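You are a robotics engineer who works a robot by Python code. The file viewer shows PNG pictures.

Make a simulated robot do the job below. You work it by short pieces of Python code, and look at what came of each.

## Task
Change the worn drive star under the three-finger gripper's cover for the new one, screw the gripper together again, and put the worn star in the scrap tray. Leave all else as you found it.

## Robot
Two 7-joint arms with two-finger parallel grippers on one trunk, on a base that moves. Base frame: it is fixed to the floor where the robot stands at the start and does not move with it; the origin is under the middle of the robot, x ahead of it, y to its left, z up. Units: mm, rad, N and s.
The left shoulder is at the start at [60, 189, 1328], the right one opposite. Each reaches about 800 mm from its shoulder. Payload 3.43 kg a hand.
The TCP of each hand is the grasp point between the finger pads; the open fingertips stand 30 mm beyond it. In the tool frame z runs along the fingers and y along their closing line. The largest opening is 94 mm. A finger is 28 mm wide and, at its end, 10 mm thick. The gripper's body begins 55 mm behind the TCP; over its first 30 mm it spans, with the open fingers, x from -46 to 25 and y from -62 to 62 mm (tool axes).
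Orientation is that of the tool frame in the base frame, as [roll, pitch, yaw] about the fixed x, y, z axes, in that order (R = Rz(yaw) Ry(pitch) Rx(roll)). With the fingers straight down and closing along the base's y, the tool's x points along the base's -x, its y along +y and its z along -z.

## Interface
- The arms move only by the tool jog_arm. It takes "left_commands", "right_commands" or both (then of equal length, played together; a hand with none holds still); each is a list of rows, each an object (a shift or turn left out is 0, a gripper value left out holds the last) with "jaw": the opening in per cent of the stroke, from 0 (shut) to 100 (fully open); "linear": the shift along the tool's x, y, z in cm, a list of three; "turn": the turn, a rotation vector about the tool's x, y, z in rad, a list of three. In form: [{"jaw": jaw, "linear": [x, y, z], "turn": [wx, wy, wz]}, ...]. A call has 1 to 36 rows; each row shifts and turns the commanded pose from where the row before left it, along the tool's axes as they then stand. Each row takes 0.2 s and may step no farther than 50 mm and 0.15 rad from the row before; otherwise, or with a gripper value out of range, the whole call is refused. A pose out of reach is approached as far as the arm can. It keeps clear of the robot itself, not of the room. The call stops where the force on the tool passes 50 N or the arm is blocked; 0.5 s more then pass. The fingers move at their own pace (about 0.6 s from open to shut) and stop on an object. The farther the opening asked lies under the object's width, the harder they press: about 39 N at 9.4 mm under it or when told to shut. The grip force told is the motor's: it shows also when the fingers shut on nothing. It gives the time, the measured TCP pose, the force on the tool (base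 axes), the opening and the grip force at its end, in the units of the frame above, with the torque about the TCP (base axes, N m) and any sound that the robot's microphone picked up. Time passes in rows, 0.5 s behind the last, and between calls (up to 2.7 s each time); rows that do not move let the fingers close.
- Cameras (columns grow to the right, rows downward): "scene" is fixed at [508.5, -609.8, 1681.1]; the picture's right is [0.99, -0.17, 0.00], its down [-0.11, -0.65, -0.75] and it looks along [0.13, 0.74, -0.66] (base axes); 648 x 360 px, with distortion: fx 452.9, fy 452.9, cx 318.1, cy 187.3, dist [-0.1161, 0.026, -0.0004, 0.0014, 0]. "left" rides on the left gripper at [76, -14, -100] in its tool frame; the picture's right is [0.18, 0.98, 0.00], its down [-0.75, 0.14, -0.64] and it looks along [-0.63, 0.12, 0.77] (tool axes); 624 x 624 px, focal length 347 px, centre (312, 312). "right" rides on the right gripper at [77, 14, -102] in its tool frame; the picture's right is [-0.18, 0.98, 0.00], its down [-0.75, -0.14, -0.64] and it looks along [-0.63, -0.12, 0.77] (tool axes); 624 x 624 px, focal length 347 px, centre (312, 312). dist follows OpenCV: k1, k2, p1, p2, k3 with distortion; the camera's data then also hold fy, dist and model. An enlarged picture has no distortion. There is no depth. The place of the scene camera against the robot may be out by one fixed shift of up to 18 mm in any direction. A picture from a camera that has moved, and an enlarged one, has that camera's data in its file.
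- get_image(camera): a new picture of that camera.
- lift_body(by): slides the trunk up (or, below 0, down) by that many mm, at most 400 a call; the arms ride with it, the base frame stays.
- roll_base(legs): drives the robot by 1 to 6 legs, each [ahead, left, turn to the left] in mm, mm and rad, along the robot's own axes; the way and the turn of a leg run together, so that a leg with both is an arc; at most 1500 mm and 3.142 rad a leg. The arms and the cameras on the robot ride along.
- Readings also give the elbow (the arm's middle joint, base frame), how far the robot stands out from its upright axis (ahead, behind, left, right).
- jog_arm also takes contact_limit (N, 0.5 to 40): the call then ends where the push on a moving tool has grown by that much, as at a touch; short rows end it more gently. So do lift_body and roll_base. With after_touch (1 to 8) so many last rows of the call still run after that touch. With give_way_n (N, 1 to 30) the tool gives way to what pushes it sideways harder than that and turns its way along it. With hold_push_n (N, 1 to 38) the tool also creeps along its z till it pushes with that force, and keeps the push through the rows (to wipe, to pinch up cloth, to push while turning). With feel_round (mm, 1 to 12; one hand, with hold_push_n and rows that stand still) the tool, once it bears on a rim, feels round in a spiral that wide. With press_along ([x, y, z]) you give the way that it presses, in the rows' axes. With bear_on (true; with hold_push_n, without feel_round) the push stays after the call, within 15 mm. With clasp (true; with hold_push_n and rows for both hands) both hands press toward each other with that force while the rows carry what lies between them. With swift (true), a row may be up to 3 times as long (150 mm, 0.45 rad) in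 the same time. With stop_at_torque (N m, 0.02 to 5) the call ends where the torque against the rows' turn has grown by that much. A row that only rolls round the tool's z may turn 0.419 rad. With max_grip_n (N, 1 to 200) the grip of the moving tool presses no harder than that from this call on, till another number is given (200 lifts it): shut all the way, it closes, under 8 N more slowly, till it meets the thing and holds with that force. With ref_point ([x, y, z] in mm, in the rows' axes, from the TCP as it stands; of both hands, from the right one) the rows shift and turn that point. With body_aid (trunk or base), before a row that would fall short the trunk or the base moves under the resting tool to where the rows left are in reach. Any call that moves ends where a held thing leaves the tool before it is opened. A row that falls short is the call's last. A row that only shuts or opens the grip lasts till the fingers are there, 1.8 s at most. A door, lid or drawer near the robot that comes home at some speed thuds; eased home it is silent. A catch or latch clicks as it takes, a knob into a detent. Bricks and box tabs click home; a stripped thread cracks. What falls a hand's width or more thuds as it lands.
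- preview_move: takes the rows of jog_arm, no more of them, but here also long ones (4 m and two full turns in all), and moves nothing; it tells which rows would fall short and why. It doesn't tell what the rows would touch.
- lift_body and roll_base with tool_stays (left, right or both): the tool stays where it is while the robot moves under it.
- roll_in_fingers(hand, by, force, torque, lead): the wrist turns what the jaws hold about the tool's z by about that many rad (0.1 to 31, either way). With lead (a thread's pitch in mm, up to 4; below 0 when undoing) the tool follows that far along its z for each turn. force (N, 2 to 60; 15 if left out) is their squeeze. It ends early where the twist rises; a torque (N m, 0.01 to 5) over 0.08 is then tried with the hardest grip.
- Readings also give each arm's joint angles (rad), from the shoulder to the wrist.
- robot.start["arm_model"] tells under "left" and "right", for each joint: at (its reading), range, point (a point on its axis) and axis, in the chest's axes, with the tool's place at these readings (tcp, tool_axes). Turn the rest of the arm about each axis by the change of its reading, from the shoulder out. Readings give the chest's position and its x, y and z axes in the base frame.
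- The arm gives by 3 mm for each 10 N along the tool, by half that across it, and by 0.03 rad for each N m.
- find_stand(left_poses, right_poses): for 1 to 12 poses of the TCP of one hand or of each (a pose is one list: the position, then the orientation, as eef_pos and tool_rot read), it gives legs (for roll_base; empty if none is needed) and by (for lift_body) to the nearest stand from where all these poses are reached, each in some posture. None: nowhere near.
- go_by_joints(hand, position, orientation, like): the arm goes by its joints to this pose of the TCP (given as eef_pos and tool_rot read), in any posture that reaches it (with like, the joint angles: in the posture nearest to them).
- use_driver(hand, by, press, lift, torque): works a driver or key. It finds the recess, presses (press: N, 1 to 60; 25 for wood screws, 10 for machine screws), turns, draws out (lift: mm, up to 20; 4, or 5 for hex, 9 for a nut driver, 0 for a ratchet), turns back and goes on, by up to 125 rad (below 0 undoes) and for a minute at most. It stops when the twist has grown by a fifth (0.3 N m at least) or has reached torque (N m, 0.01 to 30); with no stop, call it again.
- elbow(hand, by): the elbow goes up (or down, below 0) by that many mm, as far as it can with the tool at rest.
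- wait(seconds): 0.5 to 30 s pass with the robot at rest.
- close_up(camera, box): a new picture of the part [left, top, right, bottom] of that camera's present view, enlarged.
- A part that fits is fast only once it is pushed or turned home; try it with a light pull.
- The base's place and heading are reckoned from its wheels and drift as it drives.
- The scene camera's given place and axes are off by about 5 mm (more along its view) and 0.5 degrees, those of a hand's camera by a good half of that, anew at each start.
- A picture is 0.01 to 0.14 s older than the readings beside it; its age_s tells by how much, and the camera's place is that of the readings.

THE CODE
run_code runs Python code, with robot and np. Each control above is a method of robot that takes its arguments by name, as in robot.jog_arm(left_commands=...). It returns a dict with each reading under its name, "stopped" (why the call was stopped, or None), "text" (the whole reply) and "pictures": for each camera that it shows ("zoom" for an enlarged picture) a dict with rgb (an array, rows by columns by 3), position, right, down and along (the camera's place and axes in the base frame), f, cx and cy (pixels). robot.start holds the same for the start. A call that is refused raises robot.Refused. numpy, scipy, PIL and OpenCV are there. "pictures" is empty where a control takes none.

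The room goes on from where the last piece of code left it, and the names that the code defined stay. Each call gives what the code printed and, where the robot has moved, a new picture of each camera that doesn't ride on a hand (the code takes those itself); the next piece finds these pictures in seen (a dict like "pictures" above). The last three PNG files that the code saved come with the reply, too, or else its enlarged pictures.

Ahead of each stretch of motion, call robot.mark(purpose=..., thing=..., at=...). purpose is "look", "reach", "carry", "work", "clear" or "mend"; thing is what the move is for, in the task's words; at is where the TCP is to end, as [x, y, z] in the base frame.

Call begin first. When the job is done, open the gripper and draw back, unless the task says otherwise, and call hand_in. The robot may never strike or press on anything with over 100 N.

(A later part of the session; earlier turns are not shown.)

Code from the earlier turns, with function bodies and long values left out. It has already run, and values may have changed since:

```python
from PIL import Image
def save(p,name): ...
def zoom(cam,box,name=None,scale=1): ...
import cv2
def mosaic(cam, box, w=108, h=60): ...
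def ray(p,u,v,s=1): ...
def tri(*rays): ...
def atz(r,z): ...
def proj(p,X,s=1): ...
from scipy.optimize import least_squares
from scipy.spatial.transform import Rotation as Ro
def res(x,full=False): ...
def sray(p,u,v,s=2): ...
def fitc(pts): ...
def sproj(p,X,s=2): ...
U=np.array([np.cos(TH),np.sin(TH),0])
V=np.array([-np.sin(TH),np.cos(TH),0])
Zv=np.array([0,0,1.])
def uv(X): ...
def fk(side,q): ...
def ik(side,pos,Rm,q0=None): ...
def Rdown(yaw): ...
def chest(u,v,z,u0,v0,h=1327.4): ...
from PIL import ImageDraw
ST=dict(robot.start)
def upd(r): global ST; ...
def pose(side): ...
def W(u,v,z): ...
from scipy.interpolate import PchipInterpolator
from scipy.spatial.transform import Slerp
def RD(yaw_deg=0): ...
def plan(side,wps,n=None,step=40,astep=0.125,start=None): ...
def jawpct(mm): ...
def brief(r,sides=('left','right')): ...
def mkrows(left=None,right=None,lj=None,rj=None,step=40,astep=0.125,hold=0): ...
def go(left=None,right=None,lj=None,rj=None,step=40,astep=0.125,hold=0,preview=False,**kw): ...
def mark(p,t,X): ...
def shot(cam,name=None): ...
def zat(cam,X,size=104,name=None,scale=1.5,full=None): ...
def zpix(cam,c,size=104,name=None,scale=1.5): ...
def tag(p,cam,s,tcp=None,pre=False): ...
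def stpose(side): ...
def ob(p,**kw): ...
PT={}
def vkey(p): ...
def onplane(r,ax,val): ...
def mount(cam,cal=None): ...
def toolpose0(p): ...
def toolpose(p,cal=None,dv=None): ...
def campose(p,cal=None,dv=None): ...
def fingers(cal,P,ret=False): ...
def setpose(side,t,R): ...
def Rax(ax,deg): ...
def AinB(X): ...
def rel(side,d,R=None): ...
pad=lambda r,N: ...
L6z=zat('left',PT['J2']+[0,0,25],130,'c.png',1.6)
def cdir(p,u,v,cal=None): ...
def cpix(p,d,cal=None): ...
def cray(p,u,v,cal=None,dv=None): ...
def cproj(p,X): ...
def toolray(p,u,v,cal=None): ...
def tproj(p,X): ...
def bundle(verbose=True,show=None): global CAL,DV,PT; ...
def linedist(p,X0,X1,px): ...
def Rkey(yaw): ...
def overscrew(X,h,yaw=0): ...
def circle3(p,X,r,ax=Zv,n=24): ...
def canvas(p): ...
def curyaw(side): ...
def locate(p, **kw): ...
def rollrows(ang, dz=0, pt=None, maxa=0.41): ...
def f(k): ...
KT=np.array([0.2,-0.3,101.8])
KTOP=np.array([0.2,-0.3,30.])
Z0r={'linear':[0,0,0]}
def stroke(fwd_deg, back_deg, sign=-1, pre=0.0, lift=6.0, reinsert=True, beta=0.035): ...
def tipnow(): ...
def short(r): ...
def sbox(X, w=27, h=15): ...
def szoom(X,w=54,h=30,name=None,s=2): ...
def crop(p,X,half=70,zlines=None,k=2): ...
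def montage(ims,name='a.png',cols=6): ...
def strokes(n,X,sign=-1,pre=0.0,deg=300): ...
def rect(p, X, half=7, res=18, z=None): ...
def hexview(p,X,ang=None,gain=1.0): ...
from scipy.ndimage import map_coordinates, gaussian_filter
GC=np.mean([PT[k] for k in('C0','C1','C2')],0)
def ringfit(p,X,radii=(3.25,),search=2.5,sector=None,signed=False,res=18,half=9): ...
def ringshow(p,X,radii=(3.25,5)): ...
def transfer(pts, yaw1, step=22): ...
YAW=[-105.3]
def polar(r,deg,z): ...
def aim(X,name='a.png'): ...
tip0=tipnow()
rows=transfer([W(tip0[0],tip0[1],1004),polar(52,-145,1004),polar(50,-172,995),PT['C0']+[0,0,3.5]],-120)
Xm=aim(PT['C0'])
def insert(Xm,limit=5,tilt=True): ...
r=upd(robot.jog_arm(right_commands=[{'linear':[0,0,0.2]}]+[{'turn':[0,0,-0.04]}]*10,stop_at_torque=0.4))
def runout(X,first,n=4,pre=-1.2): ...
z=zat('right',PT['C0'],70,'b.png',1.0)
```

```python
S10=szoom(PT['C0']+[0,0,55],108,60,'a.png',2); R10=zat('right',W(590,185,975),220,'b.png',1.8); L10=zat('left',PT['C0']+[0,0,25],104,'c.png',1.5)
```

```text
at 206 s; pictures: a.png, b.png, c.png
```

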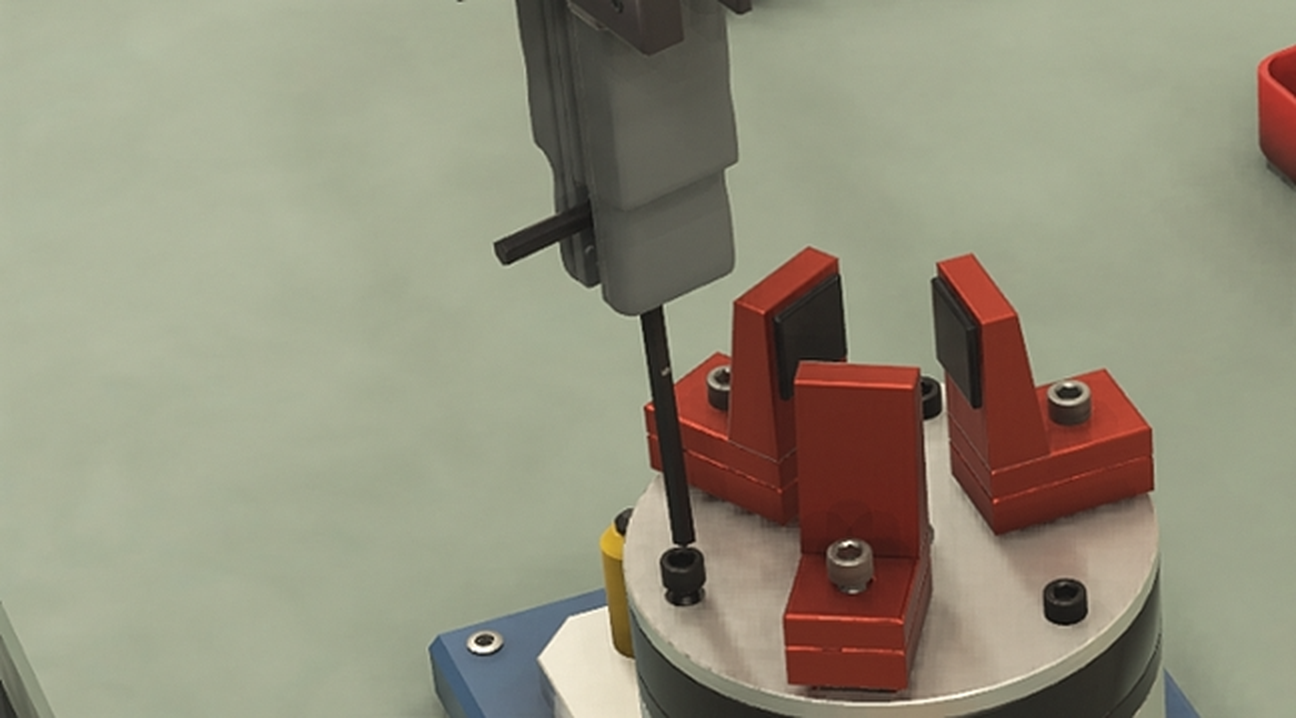

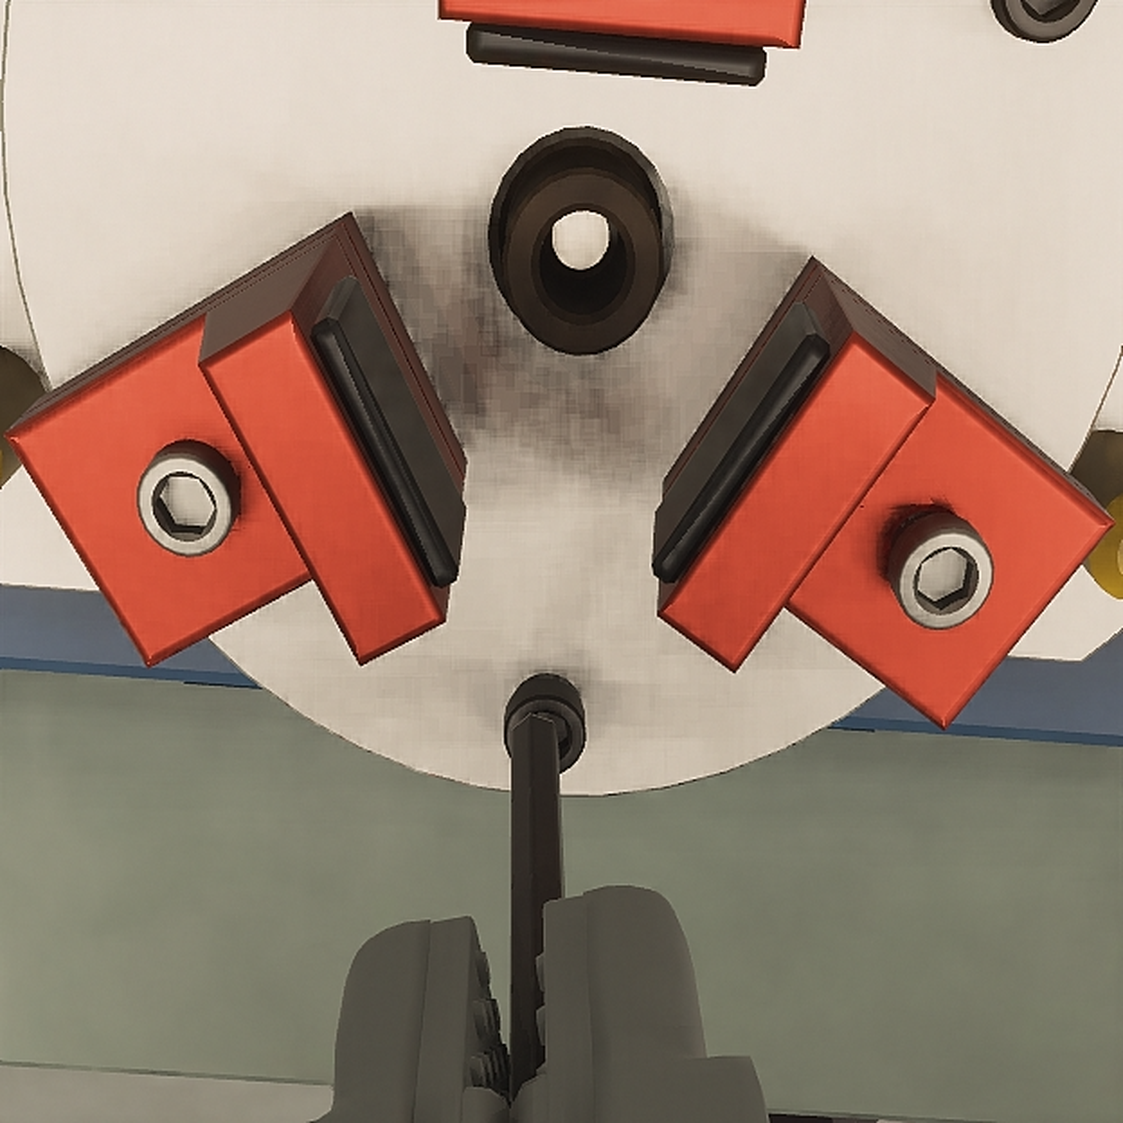

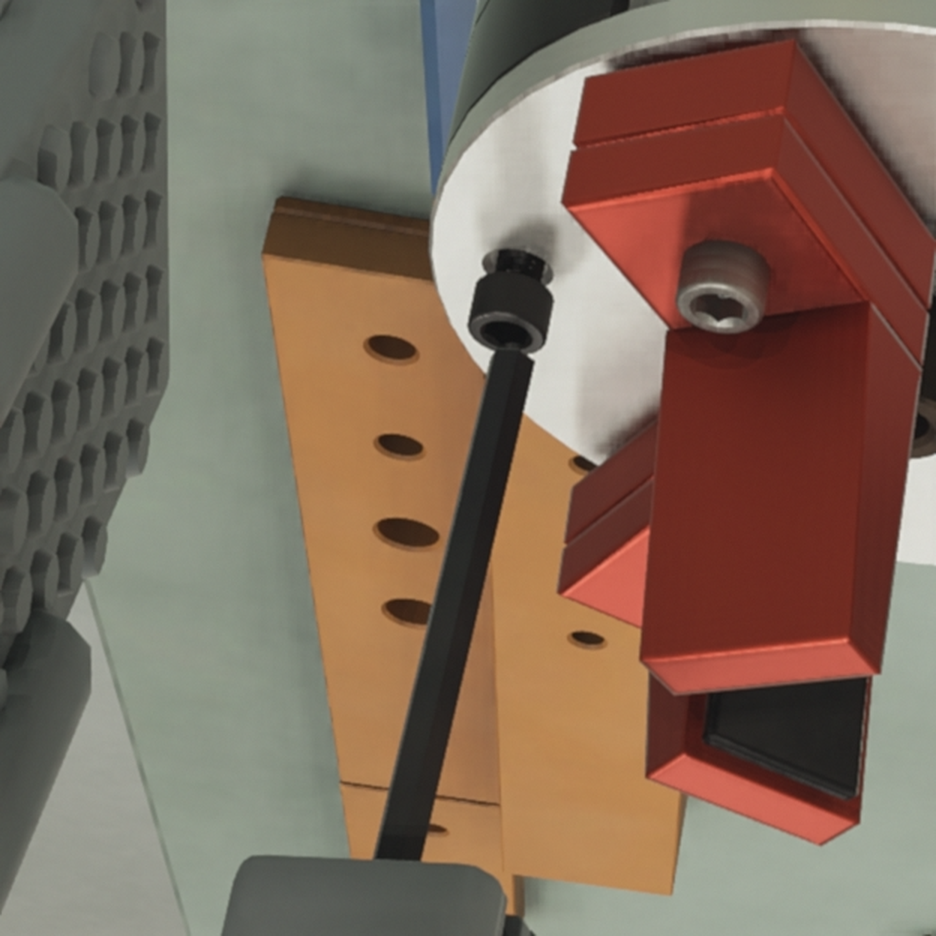

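```python
tB,RBm=locate(R10,J1=(184,503),hub=(581,260))
locate(L10,J1=(720,307),lo1=(391,349),lo2=(399,446),hi3=(586,639))
print('C0 head',*[(uv(a),b) for a,b in [tri(cray(R10,544,735),cray(S10,683,561),cray(L10,507,332))]])
print('J2 head',*[(uv(a),b) for a,b in [tri(cray(R10,946,580),cray(S10,850,553))]])
def keyfit(tB,RBm,verts,lines):
    def f(x):
        tip=x[:3]; top=np.array([x[3],x[4],30.]); w=lambda X:tB+RBm@X; out=[x[4]/0.3]
        for p,off,px,sg in verts: out+=list((cproj(p,w(tip+off))-px)/sg)
        for p,px,sg in lines: out.append(linedist(p,w(tip),w(top),px)/sg)
        return out
    s=least_squares(f,np.r_[KT,KTOP[:2]]); print('key',s.x,'res',s.fun); return s.x
x=keyfit(tB,RBm,[(R10,[2.89,0,0],(533,712),1.5),(S10,[0,2.5,0],(683,547),2),(L10,[1.44,-2.5,0],(519,350),4)],[(S10,(652,312),1.5),(L10,(399,855),2),(L10,(511,365),2),(R10,(537,895),1.5)])
print(uv(tB+RBm@x[:3]),np.round(uv(RBm[:,2]),3))
```

```text
locate dv [-0.91 -0.86  0.27] res 1.21
locate dv [ 0.18 -0.05 -0.02] res 0.59
C0 head (array([568.59, 185.5 , 976.95]), [0.3, 0.31, 0.17])
J2 head (array([594.42, 146.85, 996.97]), [0.13, 0.13])
key [  1.17   0.37 102.63  -0.29  -0.16] res [-0.53 -0.27  0.4   3.37 -0.78 -0.56 -0.97 -0.2  -0.03 -0.96  0.42]
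[569.72 186.67 981.31] [ 0.    0.01 -1.  ]
at 206 s; pictures: none, as the robot has not moved
```

```python
KT=x[:3].copy(); KTOP=np.array([x[3],x[4],30.])
print(ST['chest position'],ST['trunk travel left (down, up)'],uv(pose('left')[0]),uv(toolpose(L10)[0]),uv(toolpose(L6z)[0]),uv(tB))
rows=stroke(300,300); p=np.zeros(3);R=np.eye(3)
for q in rows:
    p=p+R@np.array(q.get('linear',[0,0,0]))*10; R=R@Ro.from_rotvec(q.get('turn',[0,0,0])).as_matrix()
print(p,Ro.from_matrix(R).as_rotvec())
```

```text
[210.6, 166.5, 1332.6] [-905.0, 85.0] [ 621.78  399.42 1121.  ] [ 621.63  399.04 1120.97] [ 621.8   398.67 1121.08] [ 568.47  186.08 1083.94]
[-0.04  0.01 -0.83] [0. 0. 0.]
at 206 s; pictures: none, as the robot has not moved
```

```python
def tipfit(z,search=1.3):
    a=gaussian_filter(np.log(z['rgb'].astype(float).mean(2)+12),0.8); q=dict(z); q['s']=1
    hv=[np.array([2.89*np.cos(t),2.89*np.sin(t),0]) for t in np.radians([-60,0,60])]
    P=np.array([tproj(q,KT+h) for h in hv]); ex=tproj(q,KT+[1,0,0])-tproj(q,KT); ey=tproj(q,KT+[0,1,0])-tproj(q,KT)
    tt=np.linspace(0.08,0.92,10)[:,None]; pts=np.vstack([P[0]+(P[1]-P[0])*tt,P[1]+(P[2]-P[1])*tt]); up=ex/np.linalg.norm(ex)
    dn=np.array([tproj(q,KT+[0,0,-h]) for h in (14,20,26,32)]); wv=np.array([tproj(q,KT+[1.44,-2.5,-h]) for h in (14,20,26,32)]); side=ey/np.linalg.norm(ey)
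    I=lambda X:map_coordinates(a,[X[...,1]-.5,X[...,0]-.5],order=1,mode='nearest')
    g=np.arange(-search,search+.01,0.05); dx,dy=np.meshgrid(g,g[np.abs(g)<0.9],indexing='ij'); o=dx[...,None,None]*ex+dy[...,None,None]*ey
    e=np.maximum(I(pts+o),I(pts+o+1.5*up))-I(pts+o-2.5*up); s=(np.sign(e)*np.sqrt(np.abs(e))).mean(-1)
    i=np.unravel_index(s.argmax(),s.shape); return np.array([dx[i],dy[i],0]),float(s.max())
LOG=[]
def aim(X,quiet=False):
    global KT
    z=zat('right',X,80); y=curyaw('right')
    dk,sk=tipfit(z); KT=KT+dk
    Xm,sc=ringfit(z,X,sector=(y+180-110,y+180+110),signed=True,search=2.0)
    t,R=toolpose(z); setpose('right',t,R)
    print('  aim: socket',uv(Xm),'sc',round(sc,2),'tip off',uv(t+R@KT-Xm),'KT',KT,'sk',round(sk,2),'tilt',np.round(uv(R[:,2])[:2],3).tolist())
    im,d=canvas(z); q=tproj(z,KT+[2.89,0,0]); d.ellipse([q[0]-2,q[1]-2,q[0]+2,q[1]+2],outline='yellow')
    for a in circle3(z,Xm,3.25): d.point(a,fill='cyan'); d.ellipse([a[0]-1,a[1]-1,a[0]+1,a[1]+1],fill='cyan')
    LOG.append(im.crop((int(q[0]-126),int(q[1]-116),int(q[0]+126),int(q[1]+136))))
    return Xm
tip0=tipnow()
rows=transfer([W(tip0[0]-1,tip0[1]+3,992),polar(52,155,1003),polar(47,130,1003),PT['J1']+[0,0,3.5]],-90)
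mark('work','jaw screw (near left)',PT['J1']+[0,0,105])
r=upd(robot.jog_arm(right_commands=rows)); brief(r,['right'])
LOG=[]; Xm=aim(PT['J1']); montage(LOG)
```

```text
Traceback (most recent call last):
  File "code58", line 27, in <module>
    r=upd(robot.jog_arm(right_commands=rows)); brief(r,['right'])
          ~~~~~~~~~~~~~^^^^^^^^^^^^^^^^^^^^^
Refused: row 1 steps farther than a row can; nothing moved
at 206 s; pictures: scene
```

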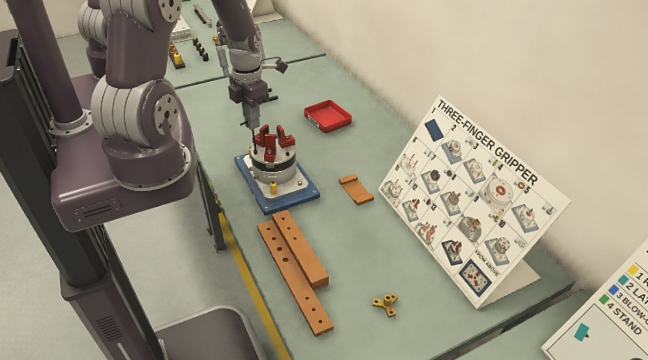

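```python
r=upd(robot.jog_arm(right_commands=rows+[Z0r],swift=True)); brief(r,['right'])
LOG=[]; Xm=aim(PT['J1']); montage(LOG)
```

```text
right uvz [ 594.98  221.36 1098.6 ] z-axis [0.002, -0.004, -1.0] yaw -90.07 open 4.5 grip 39.3 F [0.02 0.41 0.4 ] T [0.007, -0.012, 0.01]
t 209.1 stopped None ["right joints allow a turn about the tool's z of: [0.524, -5.411]"]
  aim: socket [595.47 224.5  993.51] sc 0.76 tip off [-0.64 -2.    2.67] KT [  0.97  -0.28 102.63] sk 0.58 tilt [0.003, -0.005]
at 209 s; pictures: scene, a.png
```

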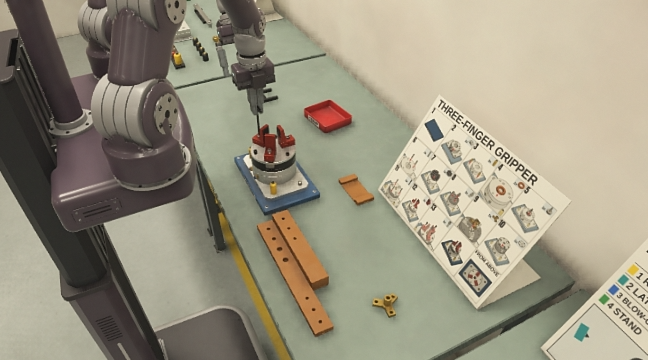

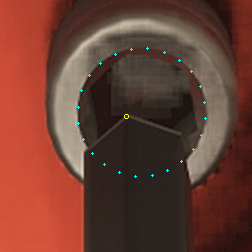

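```python
def inrows(Xm,depth=3.7,dyaw=0.0):
    p,R=pose('right'); Rv=RD(curyaw('right')+dyaw)
    Rn=Slerp([0,1],Ro.from_matrix([R@Ro.from_rotvec([0,0,-np.radians(dyaw)]).as_matrix(),Rv]))(0.6).as_matrix()
    rows=plan('right',[(Xm+[0,0,2.0]-Rn@KT,Rn)],n=1)
    return rows+[{'linear':[0,0,(2.0+depth)/20]}]*2+[Z0r]
r=upd(robot.jog_arm(right_commands=inrows(Xm,4.2)+[{'turn':[0,0,-0.04]}]*8,stop_at_torque=0.2)); short(r); print(r['right_wrist_torque'],r['right_contact_force'])
```

```text
t 213.8 tip [594.94 223.62 989.77] yaw -73.7 meanF [ 1.37 -0.3   0.  ] T 0.0 open 4.5 stopped in row 12 (right hand): the torque grew by the amount asked; the commanded pose is now the measured one
[-0.06, -0.09, 0.0] [1.4, 0.1, 0.0]
at 214 s; pictures: scene
```

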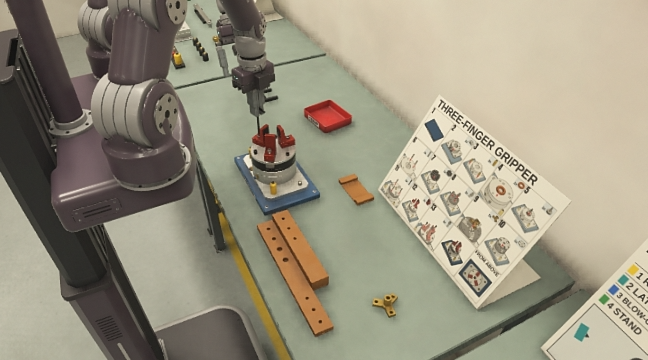

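```python
BETA=0.14
def turnrows(fwd_deg,back_deg,sign,lift=6.7,slow=0):
    a=np.radians(fwd_deg)+BETA
    rows=[{'turn':[0,0,sign*0.1]}]*slow+rollrows(sign*(a-0.1*slow),sign*fwd_deg/360)+[Z0r]
    rows+=[{'linear':[0,0,-0.1],'turn':[0,0,-sign*BETA]},{'linear':[0,0,-(lift-1)/10]},Z0r]
    if back_deg: rows+=rollrows(-sign*np.radians(back_deg))
    return rows
def runout(name,first_rows,n=4,y0=-110):
    global LOG
    X=PT[name]; h=0; ims=[]; LOG=[]
    for i in range(n+1):
        last=(i==n)
        if i==0: rows=first_rows
        else:
            Xm=aim(X+[0,0,min(h,3.7)]); rows=inrows(Xm)+turnrows(300,0 if last else 300,-1)
        r=upd(robot.jog_arm(right_commands=rows)); short(r); h+=0.8
        ims.append(crop(szoom(X),X,63,zlines=range(0,10,2)))
        if r['stopped']: print('HALT'); break
    YAW[0]=y0+300
    montage(ims+LOG,cols=5); return r
print(curyaw('right'))
runout('J1',[{'linear':[0,0,0.07]}]+turnrows(190-curyaw('right'),300,-1,slow=2))
```

```text
-73.73703184200382
t 220.7 tip [595.3  222.85 998.57] yaw -109.9 meanF [0.17 1.3  0.3 ] T -0.01 open 4.5 None
  aim: socket [595.33 223.8  994.31] sc 0.85 tip off [-0.79 -0.71  3.39] KT [  0.82  -0.43 102.63] sk 0.71 tilt [-0.008, -0.001]
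t 228.1 tip [596.17 225.55 997.77] yaw -109.9 meanF [-0.16  0.15 -0.9 ] T 0.04 open 4.5 None
  aim: socket [595.75 224.99 995.11] sc 0.8 tip off [ 0.57 -0.26  2.38] KT [  0.82  -0.38 102.63] sk 0.88 tilt [0.001, -0.002]
t 235.6 tip [ 595.54  226.06 1000.77] yaw -110.2 meanF [-0.59 -0.24  0.3 ] T -0.01 open 4.5 None
  aim: socket [594.56 224.78 995.91] sc 0.79 tip off [0.2  0.83 5.11] KT [  0.82  -0.33 102.63] sk 0.89 tilt [-0.002, -0.0]
t 243.0 tip [595.77 223.35 998.97] yaw -109.9 meanF [ 0.08  0.29 -0.2 ] T 0.0 open 4.5 None
  aim: socket [596.17 224.99 996.71] sc 0.87 tip off [-0.65 -1.04  2.18] KT [  0.82  -0.53 102.63] sk 0.73 tilt [0.003, 0.002]
t 247.5 tip [ 595.36  225.57 1001.47] yaw -170.4 meanF [ 0.15  0.16 -0.5 ] T -0.01 open 4.5 None
at 248 s; pictures: scene, a.png
```

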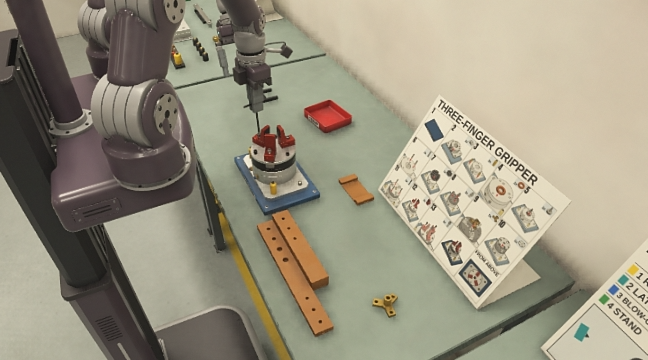

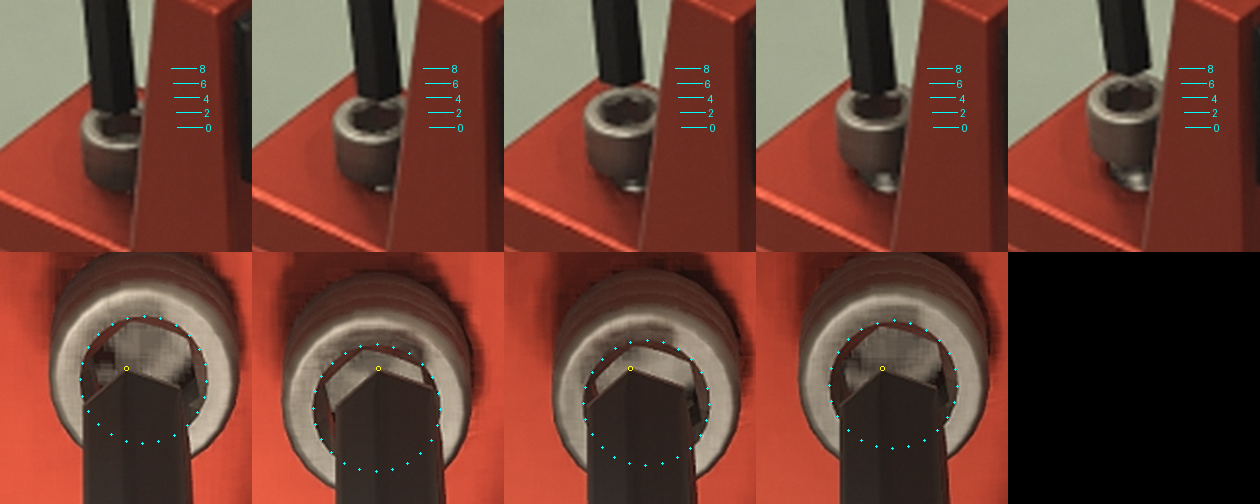

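```python
def damp(Xm,g=0.65,gz=0.45,h=3.0):
    p,R=pose('right'); tip=p+R@KT; off=tip-Xm
    return tip-np.array([g*off[0],g*off[1],h+gz*(off[2]-h)])
def runout(name,first_rows,n=4,y0=-110):
    X=PT[name]; h=0; ims=[]
    for i in range(n+1):
        last=(i==n)
        if i==0: rows=first_rows
        else:
            Xm=damp(aim(X+[0,0,min(h,3.7)])); rows=inrows(Xm)+turnrows(300,0 if last else 300,-1)
        r=upd(robot.jog_arm(right_commands=rows)); short(r); h+=0.8
        ims.append(crop(szoom(X),X,63,zlines=range(0,10,2)))
        if r['stopped']: print('HALT'); break
    YAW[0]=y0+300
    montage(ims+LOG,cols=5); return r
def toscrew(name,via,yaw,what):
    global LOG
    t0=tipnow(); rows=transfer([W(t0[0],t0[1],t0[2]+4)]+via+[PT[name]+[0,0,3.5]],yaw)
    mark('work',what,PT[name]+[0,0,105])
    r=upd(robot.jog_arm(right_commands=rows+[Z0r,Z0r],swift=True)); short(r)
    LOG=[]; return aim(PT[name])
Xm=toscrew('C2',[polar(51,95,1004),polar(50,68,992)],-120,'cover screw (far left)')
montage(LOG)
```

```text
t 250.8 tip [643.48 227.26 975.97] yaw -120.3 meanF [ 0.4   0.14 -0.46] T -0.02 open 4.5 None
  aim: socket [642.51 228.01 973.27] sc 0.62 tip off [ 0.05 -1.32  2.67] KT [  0.72  -0.48 102.63] sk 0.56 tilt [-0.002, 0.002]
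at 251 s; pictures: scene, a.png
```

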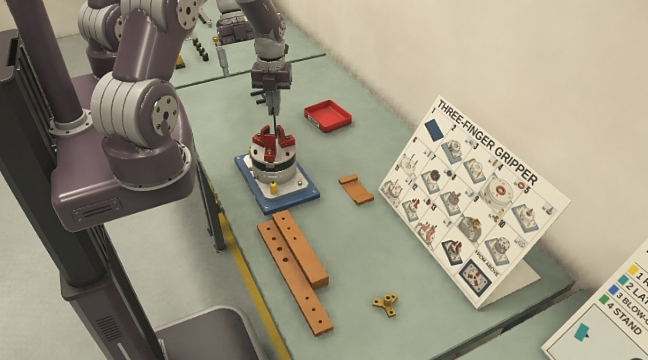

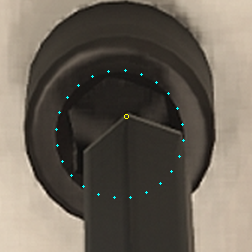

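```python
r=upd(robot.jog_arm(right_commands=inrows(Xm,4.2)+[{'turn':[0,0,-0.1]}]+[{'turn':[0,0,-0.04]}]*9,stop_at_torque=0.3)); short(r); print(r['right_wrist_torque'],r['right_contact_force'])
runout('C2',[{'linear':[0,0,0.07 if r['stopped'] else 0]}]+turnrows(190-curyaw('right'),300,-1,slow=2 if r['stopped'] else 0))
```

```text
t 253.9 tip [641.12 228.65 969.07] yaw -94.2 meanF [ 1.02 -1.13 -0.8 ] T 0.0 open 4.5 None
[-0.1, -0.11, 0.0] [1.3, -0.8, -0.8]
t 260.6 tip [642.56 228.83 977.57] yaw -109.7 meanF [ 0.29 -0.08  0.5 ] T 0.0 open 4.5 None
  aim: socket [642.58 228.64 974.07] sc 0.78 tip off [-0.19 -0.44  3.4 ] KT [  0.52  -0.33 102.63] sk 0.58 tilt [0.003, 0.004]
t 268.0 tip [642.04 228.13 977.77] yaw -109.9 meanF [ 0.86 -0.25 -0.9 ] T 0.05 open 4.5 None
  aim: socket [642.16 228.15 974.87] sc 0.6 tip off [-0.82  0.25  3.28] KT [  0.67  -0.38 102.63] sk 0.6 tilt [-0.0, -0.002]
t 275.4 tip [643.42 229.13 978.97] yaw -110.0 meanF [ 0.2 -1.1 -1.2] T -0.04 open 4.5 None
  aim: socket [642.58 228.78 975.67] sc 0.7 tip off [0.53 0.1  3.99] KT [  0.62  -0.43 102.63] sk 0.63 tilt [-0.002, -0.002]
t 282.9 tip [642.35 228.7  980.48] yaw -110.0 meanF [-0.03 -0.1   0.4 ] T -0.01 open 4.5 None
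  aim: socket [642.02 228.78 976.47] sc 0.74 tip off [ 0.65 -0.21  4.16] KT [  0.72  -0.38 102.63] sk 0.63 tilt [0.002, 0.004]
t 287.4 tip [642.76 228.02 982.37] yaw -170.1 meanF [ 0.34  0.11 -1.4 ] T 0.0 open 4.5 None
at 287 s; pictures: scene, a.png
```

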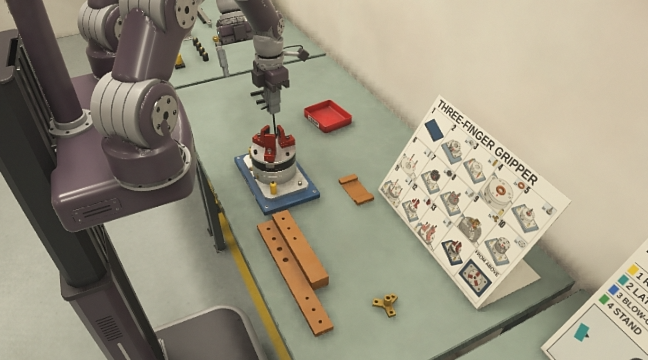

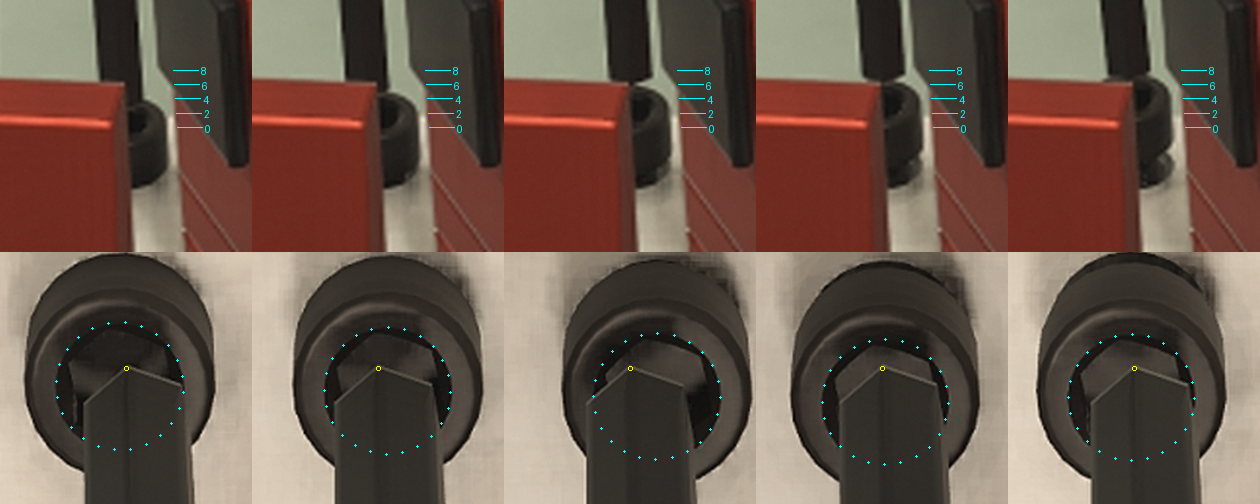

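```python
R11=zat('right',W(618,205,980),200,'a.png',1.8); L11=zat('left',W(618,215,985),104,'b.png',1.5); S11=szoom(W(618,185,985),54,30,'c.png',2)
```

```text
at 287 s; pictures: a.png, b.png, c.png
```

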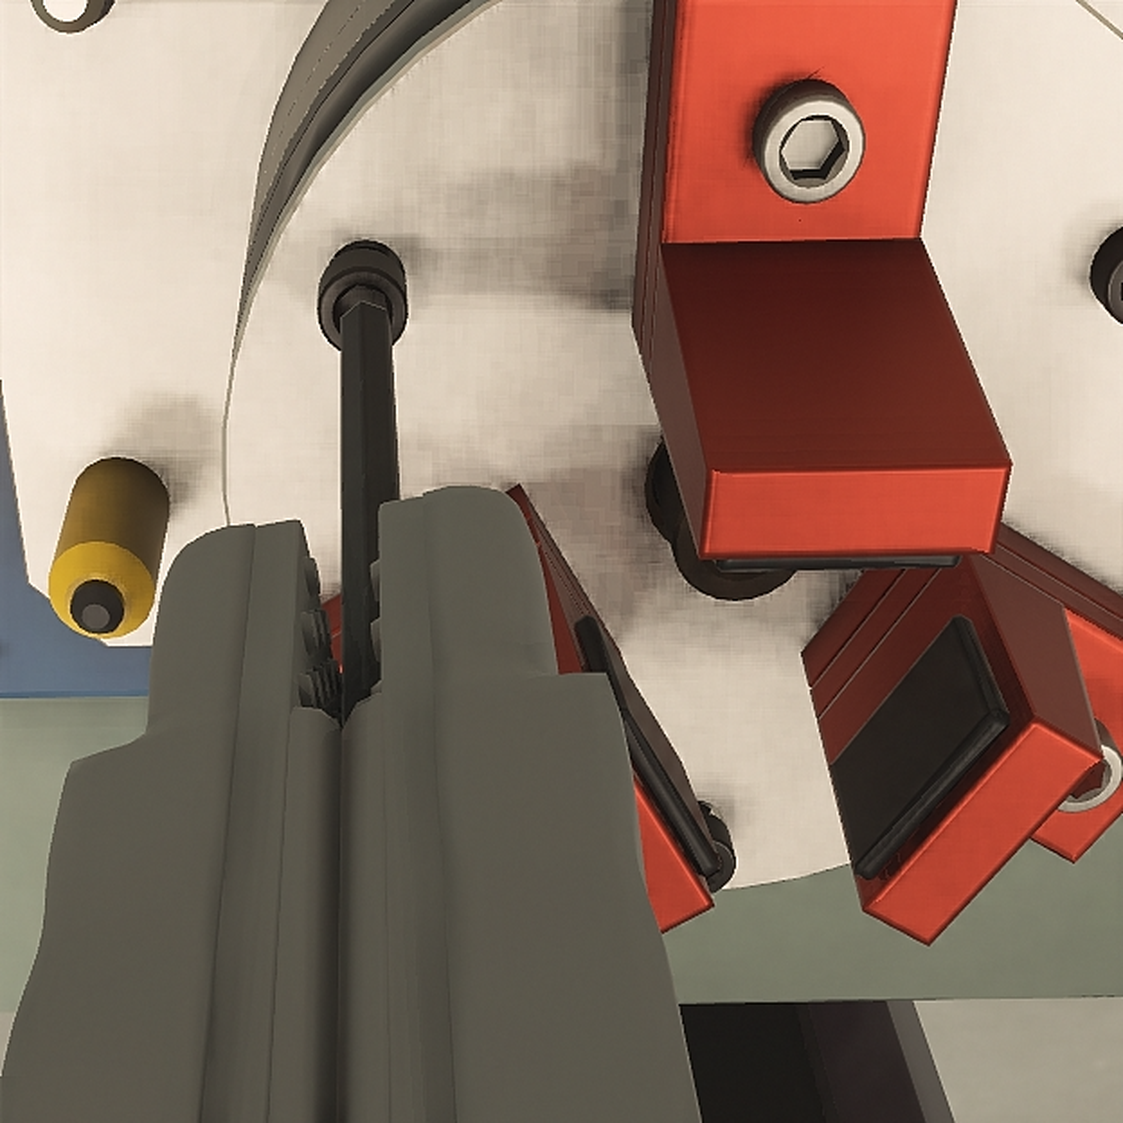

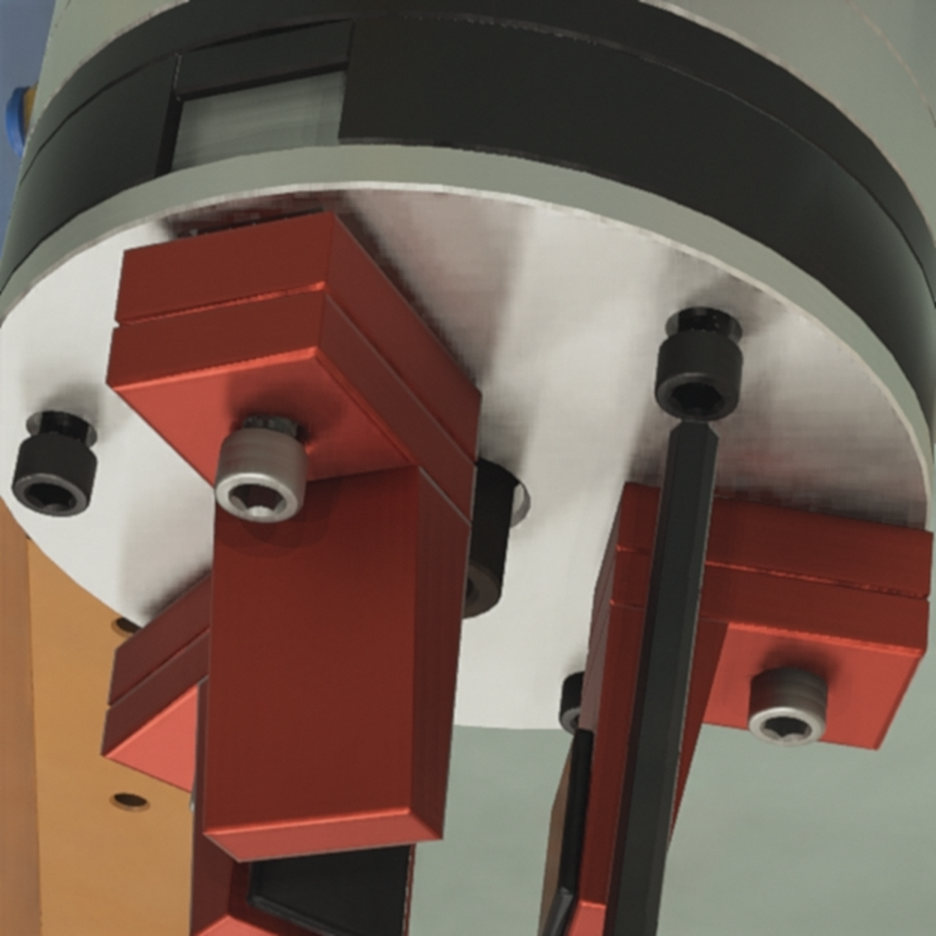

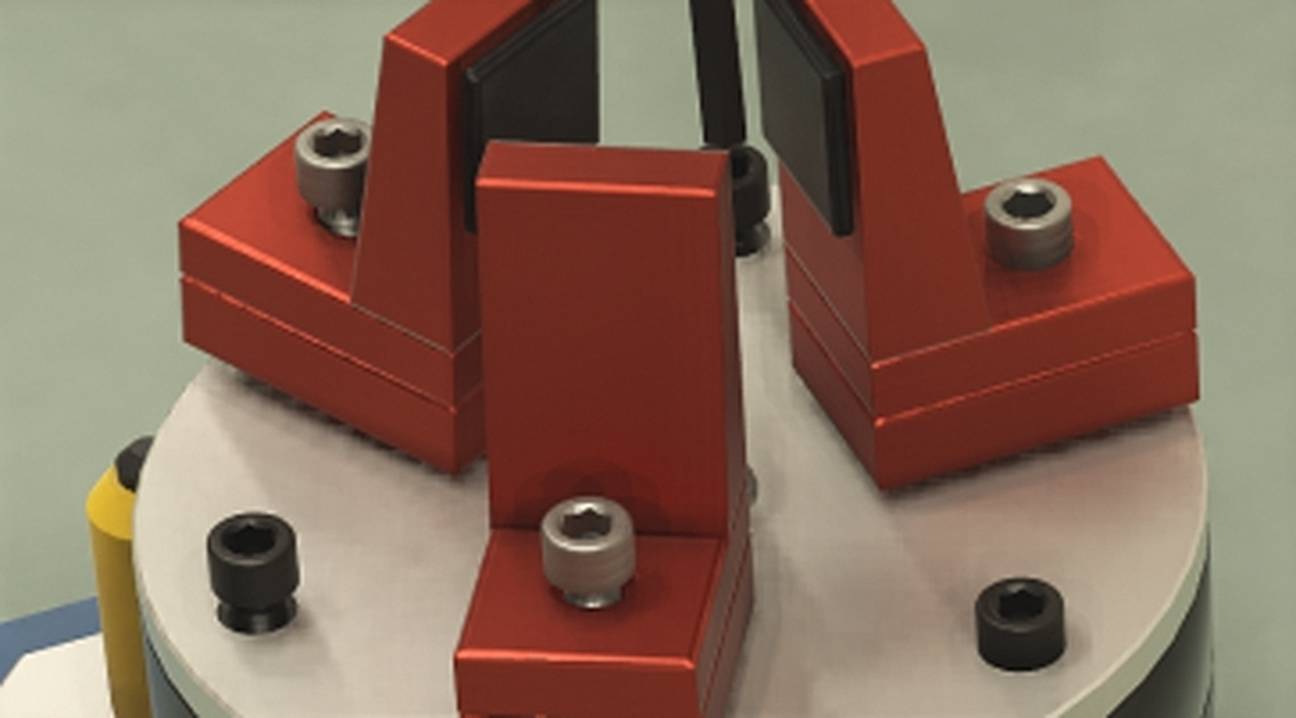

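```python
locate(R11,J0=(810,151)); locate(L11,J0=(787,724),hi3=(129,801))
def onaxis(r,X):
    Y,e=tri(r,(np.array(X),Zv)); return round(Y[2]-X[2],2),e[0]
print('C2',uv(tri(cray(R11,363,314),cray(L11,696,396))[0]-PT['C2']),onaxis(cray(L11,696,396),PT['C2']))
print('J1',uv(tri(cray(S11,337,144),cray(L11,260,497))[0]-PT['J1']),onaxis(cray(L11,260,497),PT['J1']),onaxis(cray(S11,337,144),PT['J1']))
print('C0',uv(tri(cray(S11,252,539),cray(L11,50,494))[0]-PT['C0']),onaxis(cray(S11,252,539),PT['C0']))
print('J2',onaxis(cray(S11,588,523),PT['J2']),'J0',onaxis(cray(S11,1028,204),PT['J0']),'C1',onaxis(cray(S11,1020,604),PT['C1']))
```

```text
locate dv [-1.12 -0.07  0.33] res 0.55
locate dv [ 0.31 -0.08  0.03] res 0.55
C2 [-0.36  0.26  4.08] (np.float64(3.88), 0.17)
J1 [-0.14  0.13  3.71] (np.float64(3.7), 0.06) (np.float64(3.69), 0.22)
C0 [ 0.04 -0.22  4.03] (np.float64(3.89), 0.08)
J2 (np.float64(3.69), 0.37) J0 (np.float64(-0.33), 0.11) C1 (np.float64(-0.29), 0.05)
at 287 s; pictures: none, as the robot has not moved
```

```python
def runout2(name,Xm,y_start,extra=120):
    X=PT[name]; h=0; ims=[]
    seq=[(190-y_start,300)]+[(300,300)]*3+([(300,extra),(extra,0)] if extra else [(300,0)])
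    for i,(fw,bk) in enumerate(seq):
        if i: Xm=damp(aim(X+[0,0,min(h,4.0)]))
        rows=inrows(Xm,4.2 if i==0 else 3.7)+turnrows(fw,bk,-1,slow=4 if i==0 else 0)
        if len(rows)>36: rows=[q for q in rows if q is not Z0r or False][:36] if False else rows
        if len(rows)>36: 
            k=len(rows)-len(rollrows(np.radians(bk))); r=upd(robot.jog_arm(right_commands=rows[:k-1])); rows=rows[k:]
        r=upd(robot.jog_arm(right_commands=rows)); short(r); h+=fw/360
        ims.append(crop(szoom(X),X,63,zlines=range(0,10,2)))
        if r['stopped']: print('HALT'); break
    YAW[0]=190
    montage(ims+LOG,cols=6); return r
Xm=toscrew('J0',[polar(52,35,1003),polar(47,10,1003)],-90,'jaw screw (far)')
montage(LOG)
```

```text
t 290.7 tip [660.17 185.7  995.47] yaw -90.0 meanF [-0.07  0.25 -0.57] T 0.03 open 4.5 None
  aim: socket [660.16 184.18 993.41] sc 0.57 tip off [0.01 1.73 2.65] KT [  0.72  -0.48 102.63] sk 0.91 tilt [0.003, -0.001]
at 291 s; pictures: scene, a.png
```

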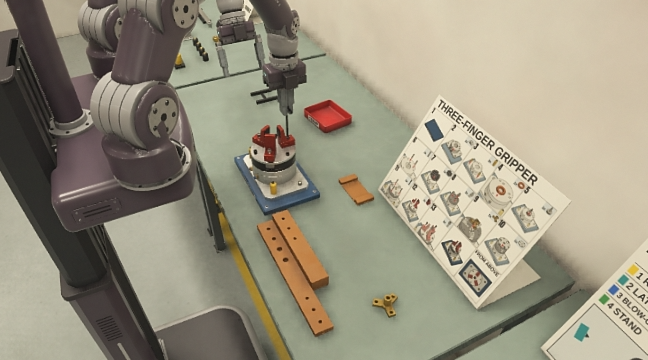

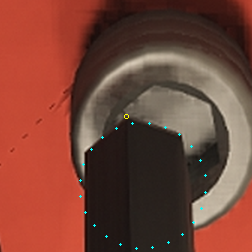

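```python
def keymask(z,grow=0.45):
    q=dict(z); q['s']=1; r=2.89+grow
    pts=[tproj(q,KT+[r*np.cos(t),r*np.sin(t),-h]) for t in np.radians(np.arange(0,360,60)) for h in (0,60)]
    m=np.zeros(z['rgb'].shape[:2],np.uint8); cv2.fillConvexPoly(m,cv2.convexHull(np.array(pts,np.int32)),255); return m
def ringfit(p,X,radii=(3.25,),search=2.5,signed=True,res=18,half=9,mask=None,sector=None):
    a=rect(p,X,half,res).astype(float).mean(2); a=gaussian_filter(np.log(a+12),1.0); c=half*res-0.5
    ok=np.ones_like(a) if mask is None else 1-rect({**p,'rgb':mask},X,half,res)/255.
    th=np.radians(np.arange(0,360,5) if sector is None else np.arange(sector[0],sector[1],4))
    g_=np.arange(-search,search+.01,0.07); du,dv=np.meshgrid(g_,g_,indexing='ij'); s=0
    for r in radii:
        f=lambda im,rr:map_coordinates(im,[c-(du[...,None]+rr*np.cos(th))*res,c-(dv[...,None]+rr*np.sin(th))*res],order=1,mode='nearest')
        g=f(a,r+0.14)-f(a,r-0.14); g=g if signed else np.abs(g); w=f(ok,r)>0.9
        s=s+(w*np.sign(g)*np.sqrt(np.abs(g))).sum(-1)/(w.sum(-1)+12)
    i=np.unravel_index(s.argmax(),s.shape)
    return np.array(X)+du[i]*U+dv[i]*V,float(s.max())
def aim(X,search=2.0):
    global KT
    z=zat('right',X,80)
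    dk,sk=tipfit(z); KT=KT+dk
    Xm,sc=ringfit(z,X,search=search,mask=keymask(z))
    t,R=toolpose(z); setpose('right',t,R)
    print('  aim: socket',uv(Xm-X),'sc',round(sc,2),'tip off',uv(t+R@KT-Xm),'KT',KT,'sk',round(sk,2),'tilt',np.round(uv(R[:,2])[:2],3).tolist())
    im,d=canvas(z); q=tproj(z,KT+[2.89,0,0]); d.ellipse([q[0]-2,q[1]-2,q[0]+2,q[1]+2],outline='yellow')
    for a in circle3(z,Xm,3.25): d.point(a,fill='cyan'); d.ellipse([a[0]-1,a[1]-1,a[0]+1,a[1]+1],fill='cyan')
    LOG.append(im.crop((int(q[0]-126),int(q[1]-116),int(q[0]+126),int(q[1]+136))))
    return Xm
LOG=[]; Xm=aim(PT['J0']); montage(LOG)
```

```text
aim: socket [-0.11  0.1   0.  ] sc 0.57 tip off [-1.55 -0.06  2.94] KT [  0.72  -0.48 102.63] sk 0.91 tilt [0.004, -0.001]
at 291 s; pictures: a.png
```

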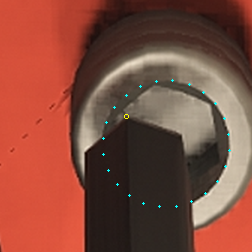

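```python
runout2('J0',Xm,-90,extra=120)
```

```text
t 299.1 tip [662.79 185.97 996.87] yaw -109.9 meanF [-0.36 -0.52 -1.1 ] T -0.03 open 4.5 None
  aim: socket [0.03 0.31 0.  ] sc 0.6 tip off [ 0.35 -0.78  2.26] KT [  0.72  -0.53 102.63] sk 0.86 tilt [0.003, -0.002]
t 306.7 tip [661.5  186.39 996.97] yaw -109.9 meanF [ 0.23 -0.28 -1.  ] T 0.02 open 4.5 None
  aim: socket [0.38 0.59 0.  ] sc 0.65 tip off [-0.31  0.21  2.91] KT [  0.67  -0.43 102.63] sk 0.93 tilt [-0.001, 0.002]
t 314.2 tip [ 664.    186.86 1000.07] yaw -110.1 meanF [-0.36  0.21 -0.5 ] T -0.01 open 4.5 None
  aim: socket [0.87 0.66 0.  ] sc 0.6 tip off [ 0.94 -0.41  3.86] KT [  0.67  -0.43 102.63] sk 0.96 tilt [-0.005, -0.002]
t 321.8 tip [662.09 186.04 999.57] yaw -110.2 meanF [ 0.19  0.99 -0.7 ] T -0.04 open 4.5 None
  aim: socket [1.01 0.38 0.  ] sc 0.66 tip off [-0.94 -0.59  2.71] KT [  0.62  -0.43 102.63] sk 0.8 tilt [-0.0, -0.004]
t 327.8 tip [ 663.81  185.81 1000.97] yaw 70.2 meanF [-0.15  0.56 -0.2 ] T 0.0 open 4.5 None
  aim: socket [ 0.52 -0.53  0.  ] sc 0.61 tip off [0.82 0.95 3.97] KT [  0.67  -0.23 102.63] sk 0.8 tilt [0.001, 0.002]
t 331.0 tip [ 662.32  184.72 1001.87] yaw -170.2 meanF [ 0.33 -0.3  -1.1 ] T 0.01 open 4.5 None
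at 331 s; pictures: scene, a.png
```

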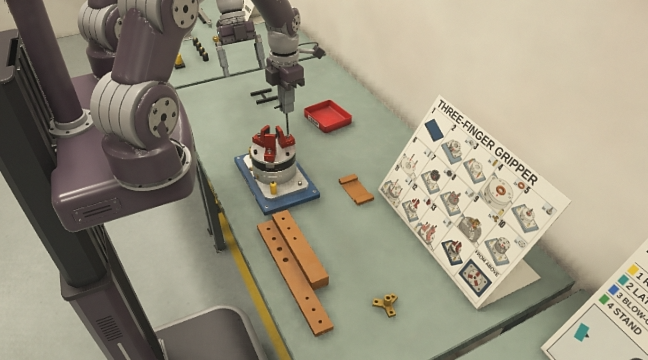

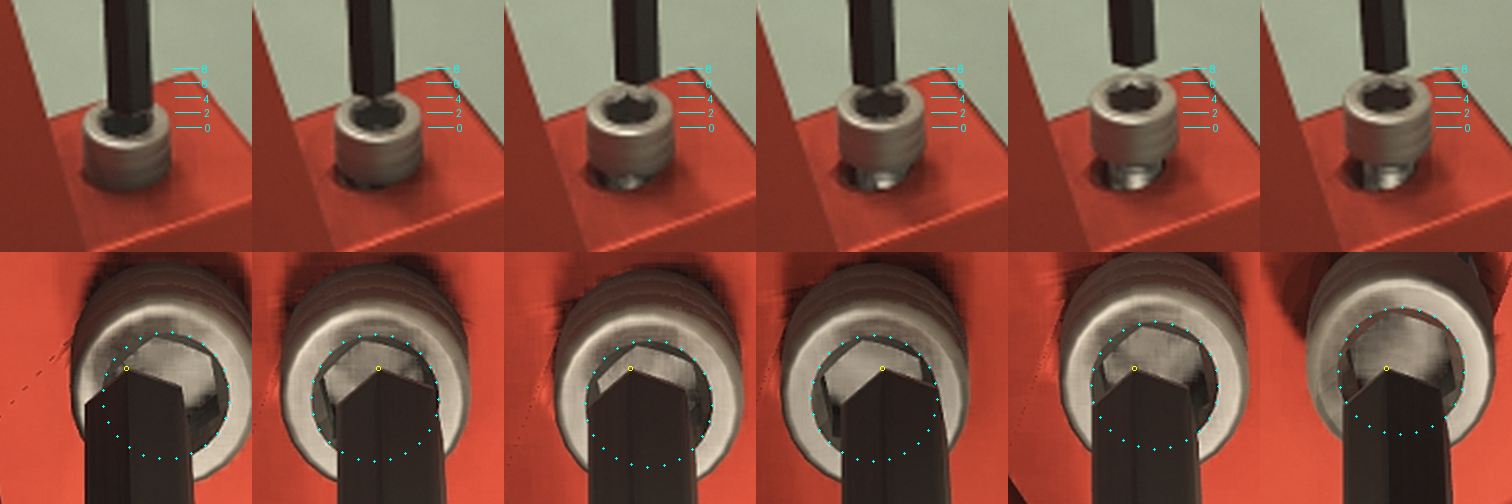

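```python
Xm=toscrew('C1',[polar(52,-25,1003),polar(50,-52,992)],-120,'cover screw (far right)')
montage(LOG); S12=szoom(W(618,185,985),54,30,'c.png',2)
```

```text
t 334.4 tip [642.3  143.98 975.47] yaw -119.9 meanF [ 0.27  0.17 -0.26] T 0.0 open 4.5 None
  aim: socket [ 0.59 -0.25  0.  ] sc 0.55 tip off [-1.05  0.66  3.04] KT [  0.52  -0.38 102.63] sk 0.59 tilt [-0.0, 0.004]
at 334 s; pictures: scene, a.png, c.png
```

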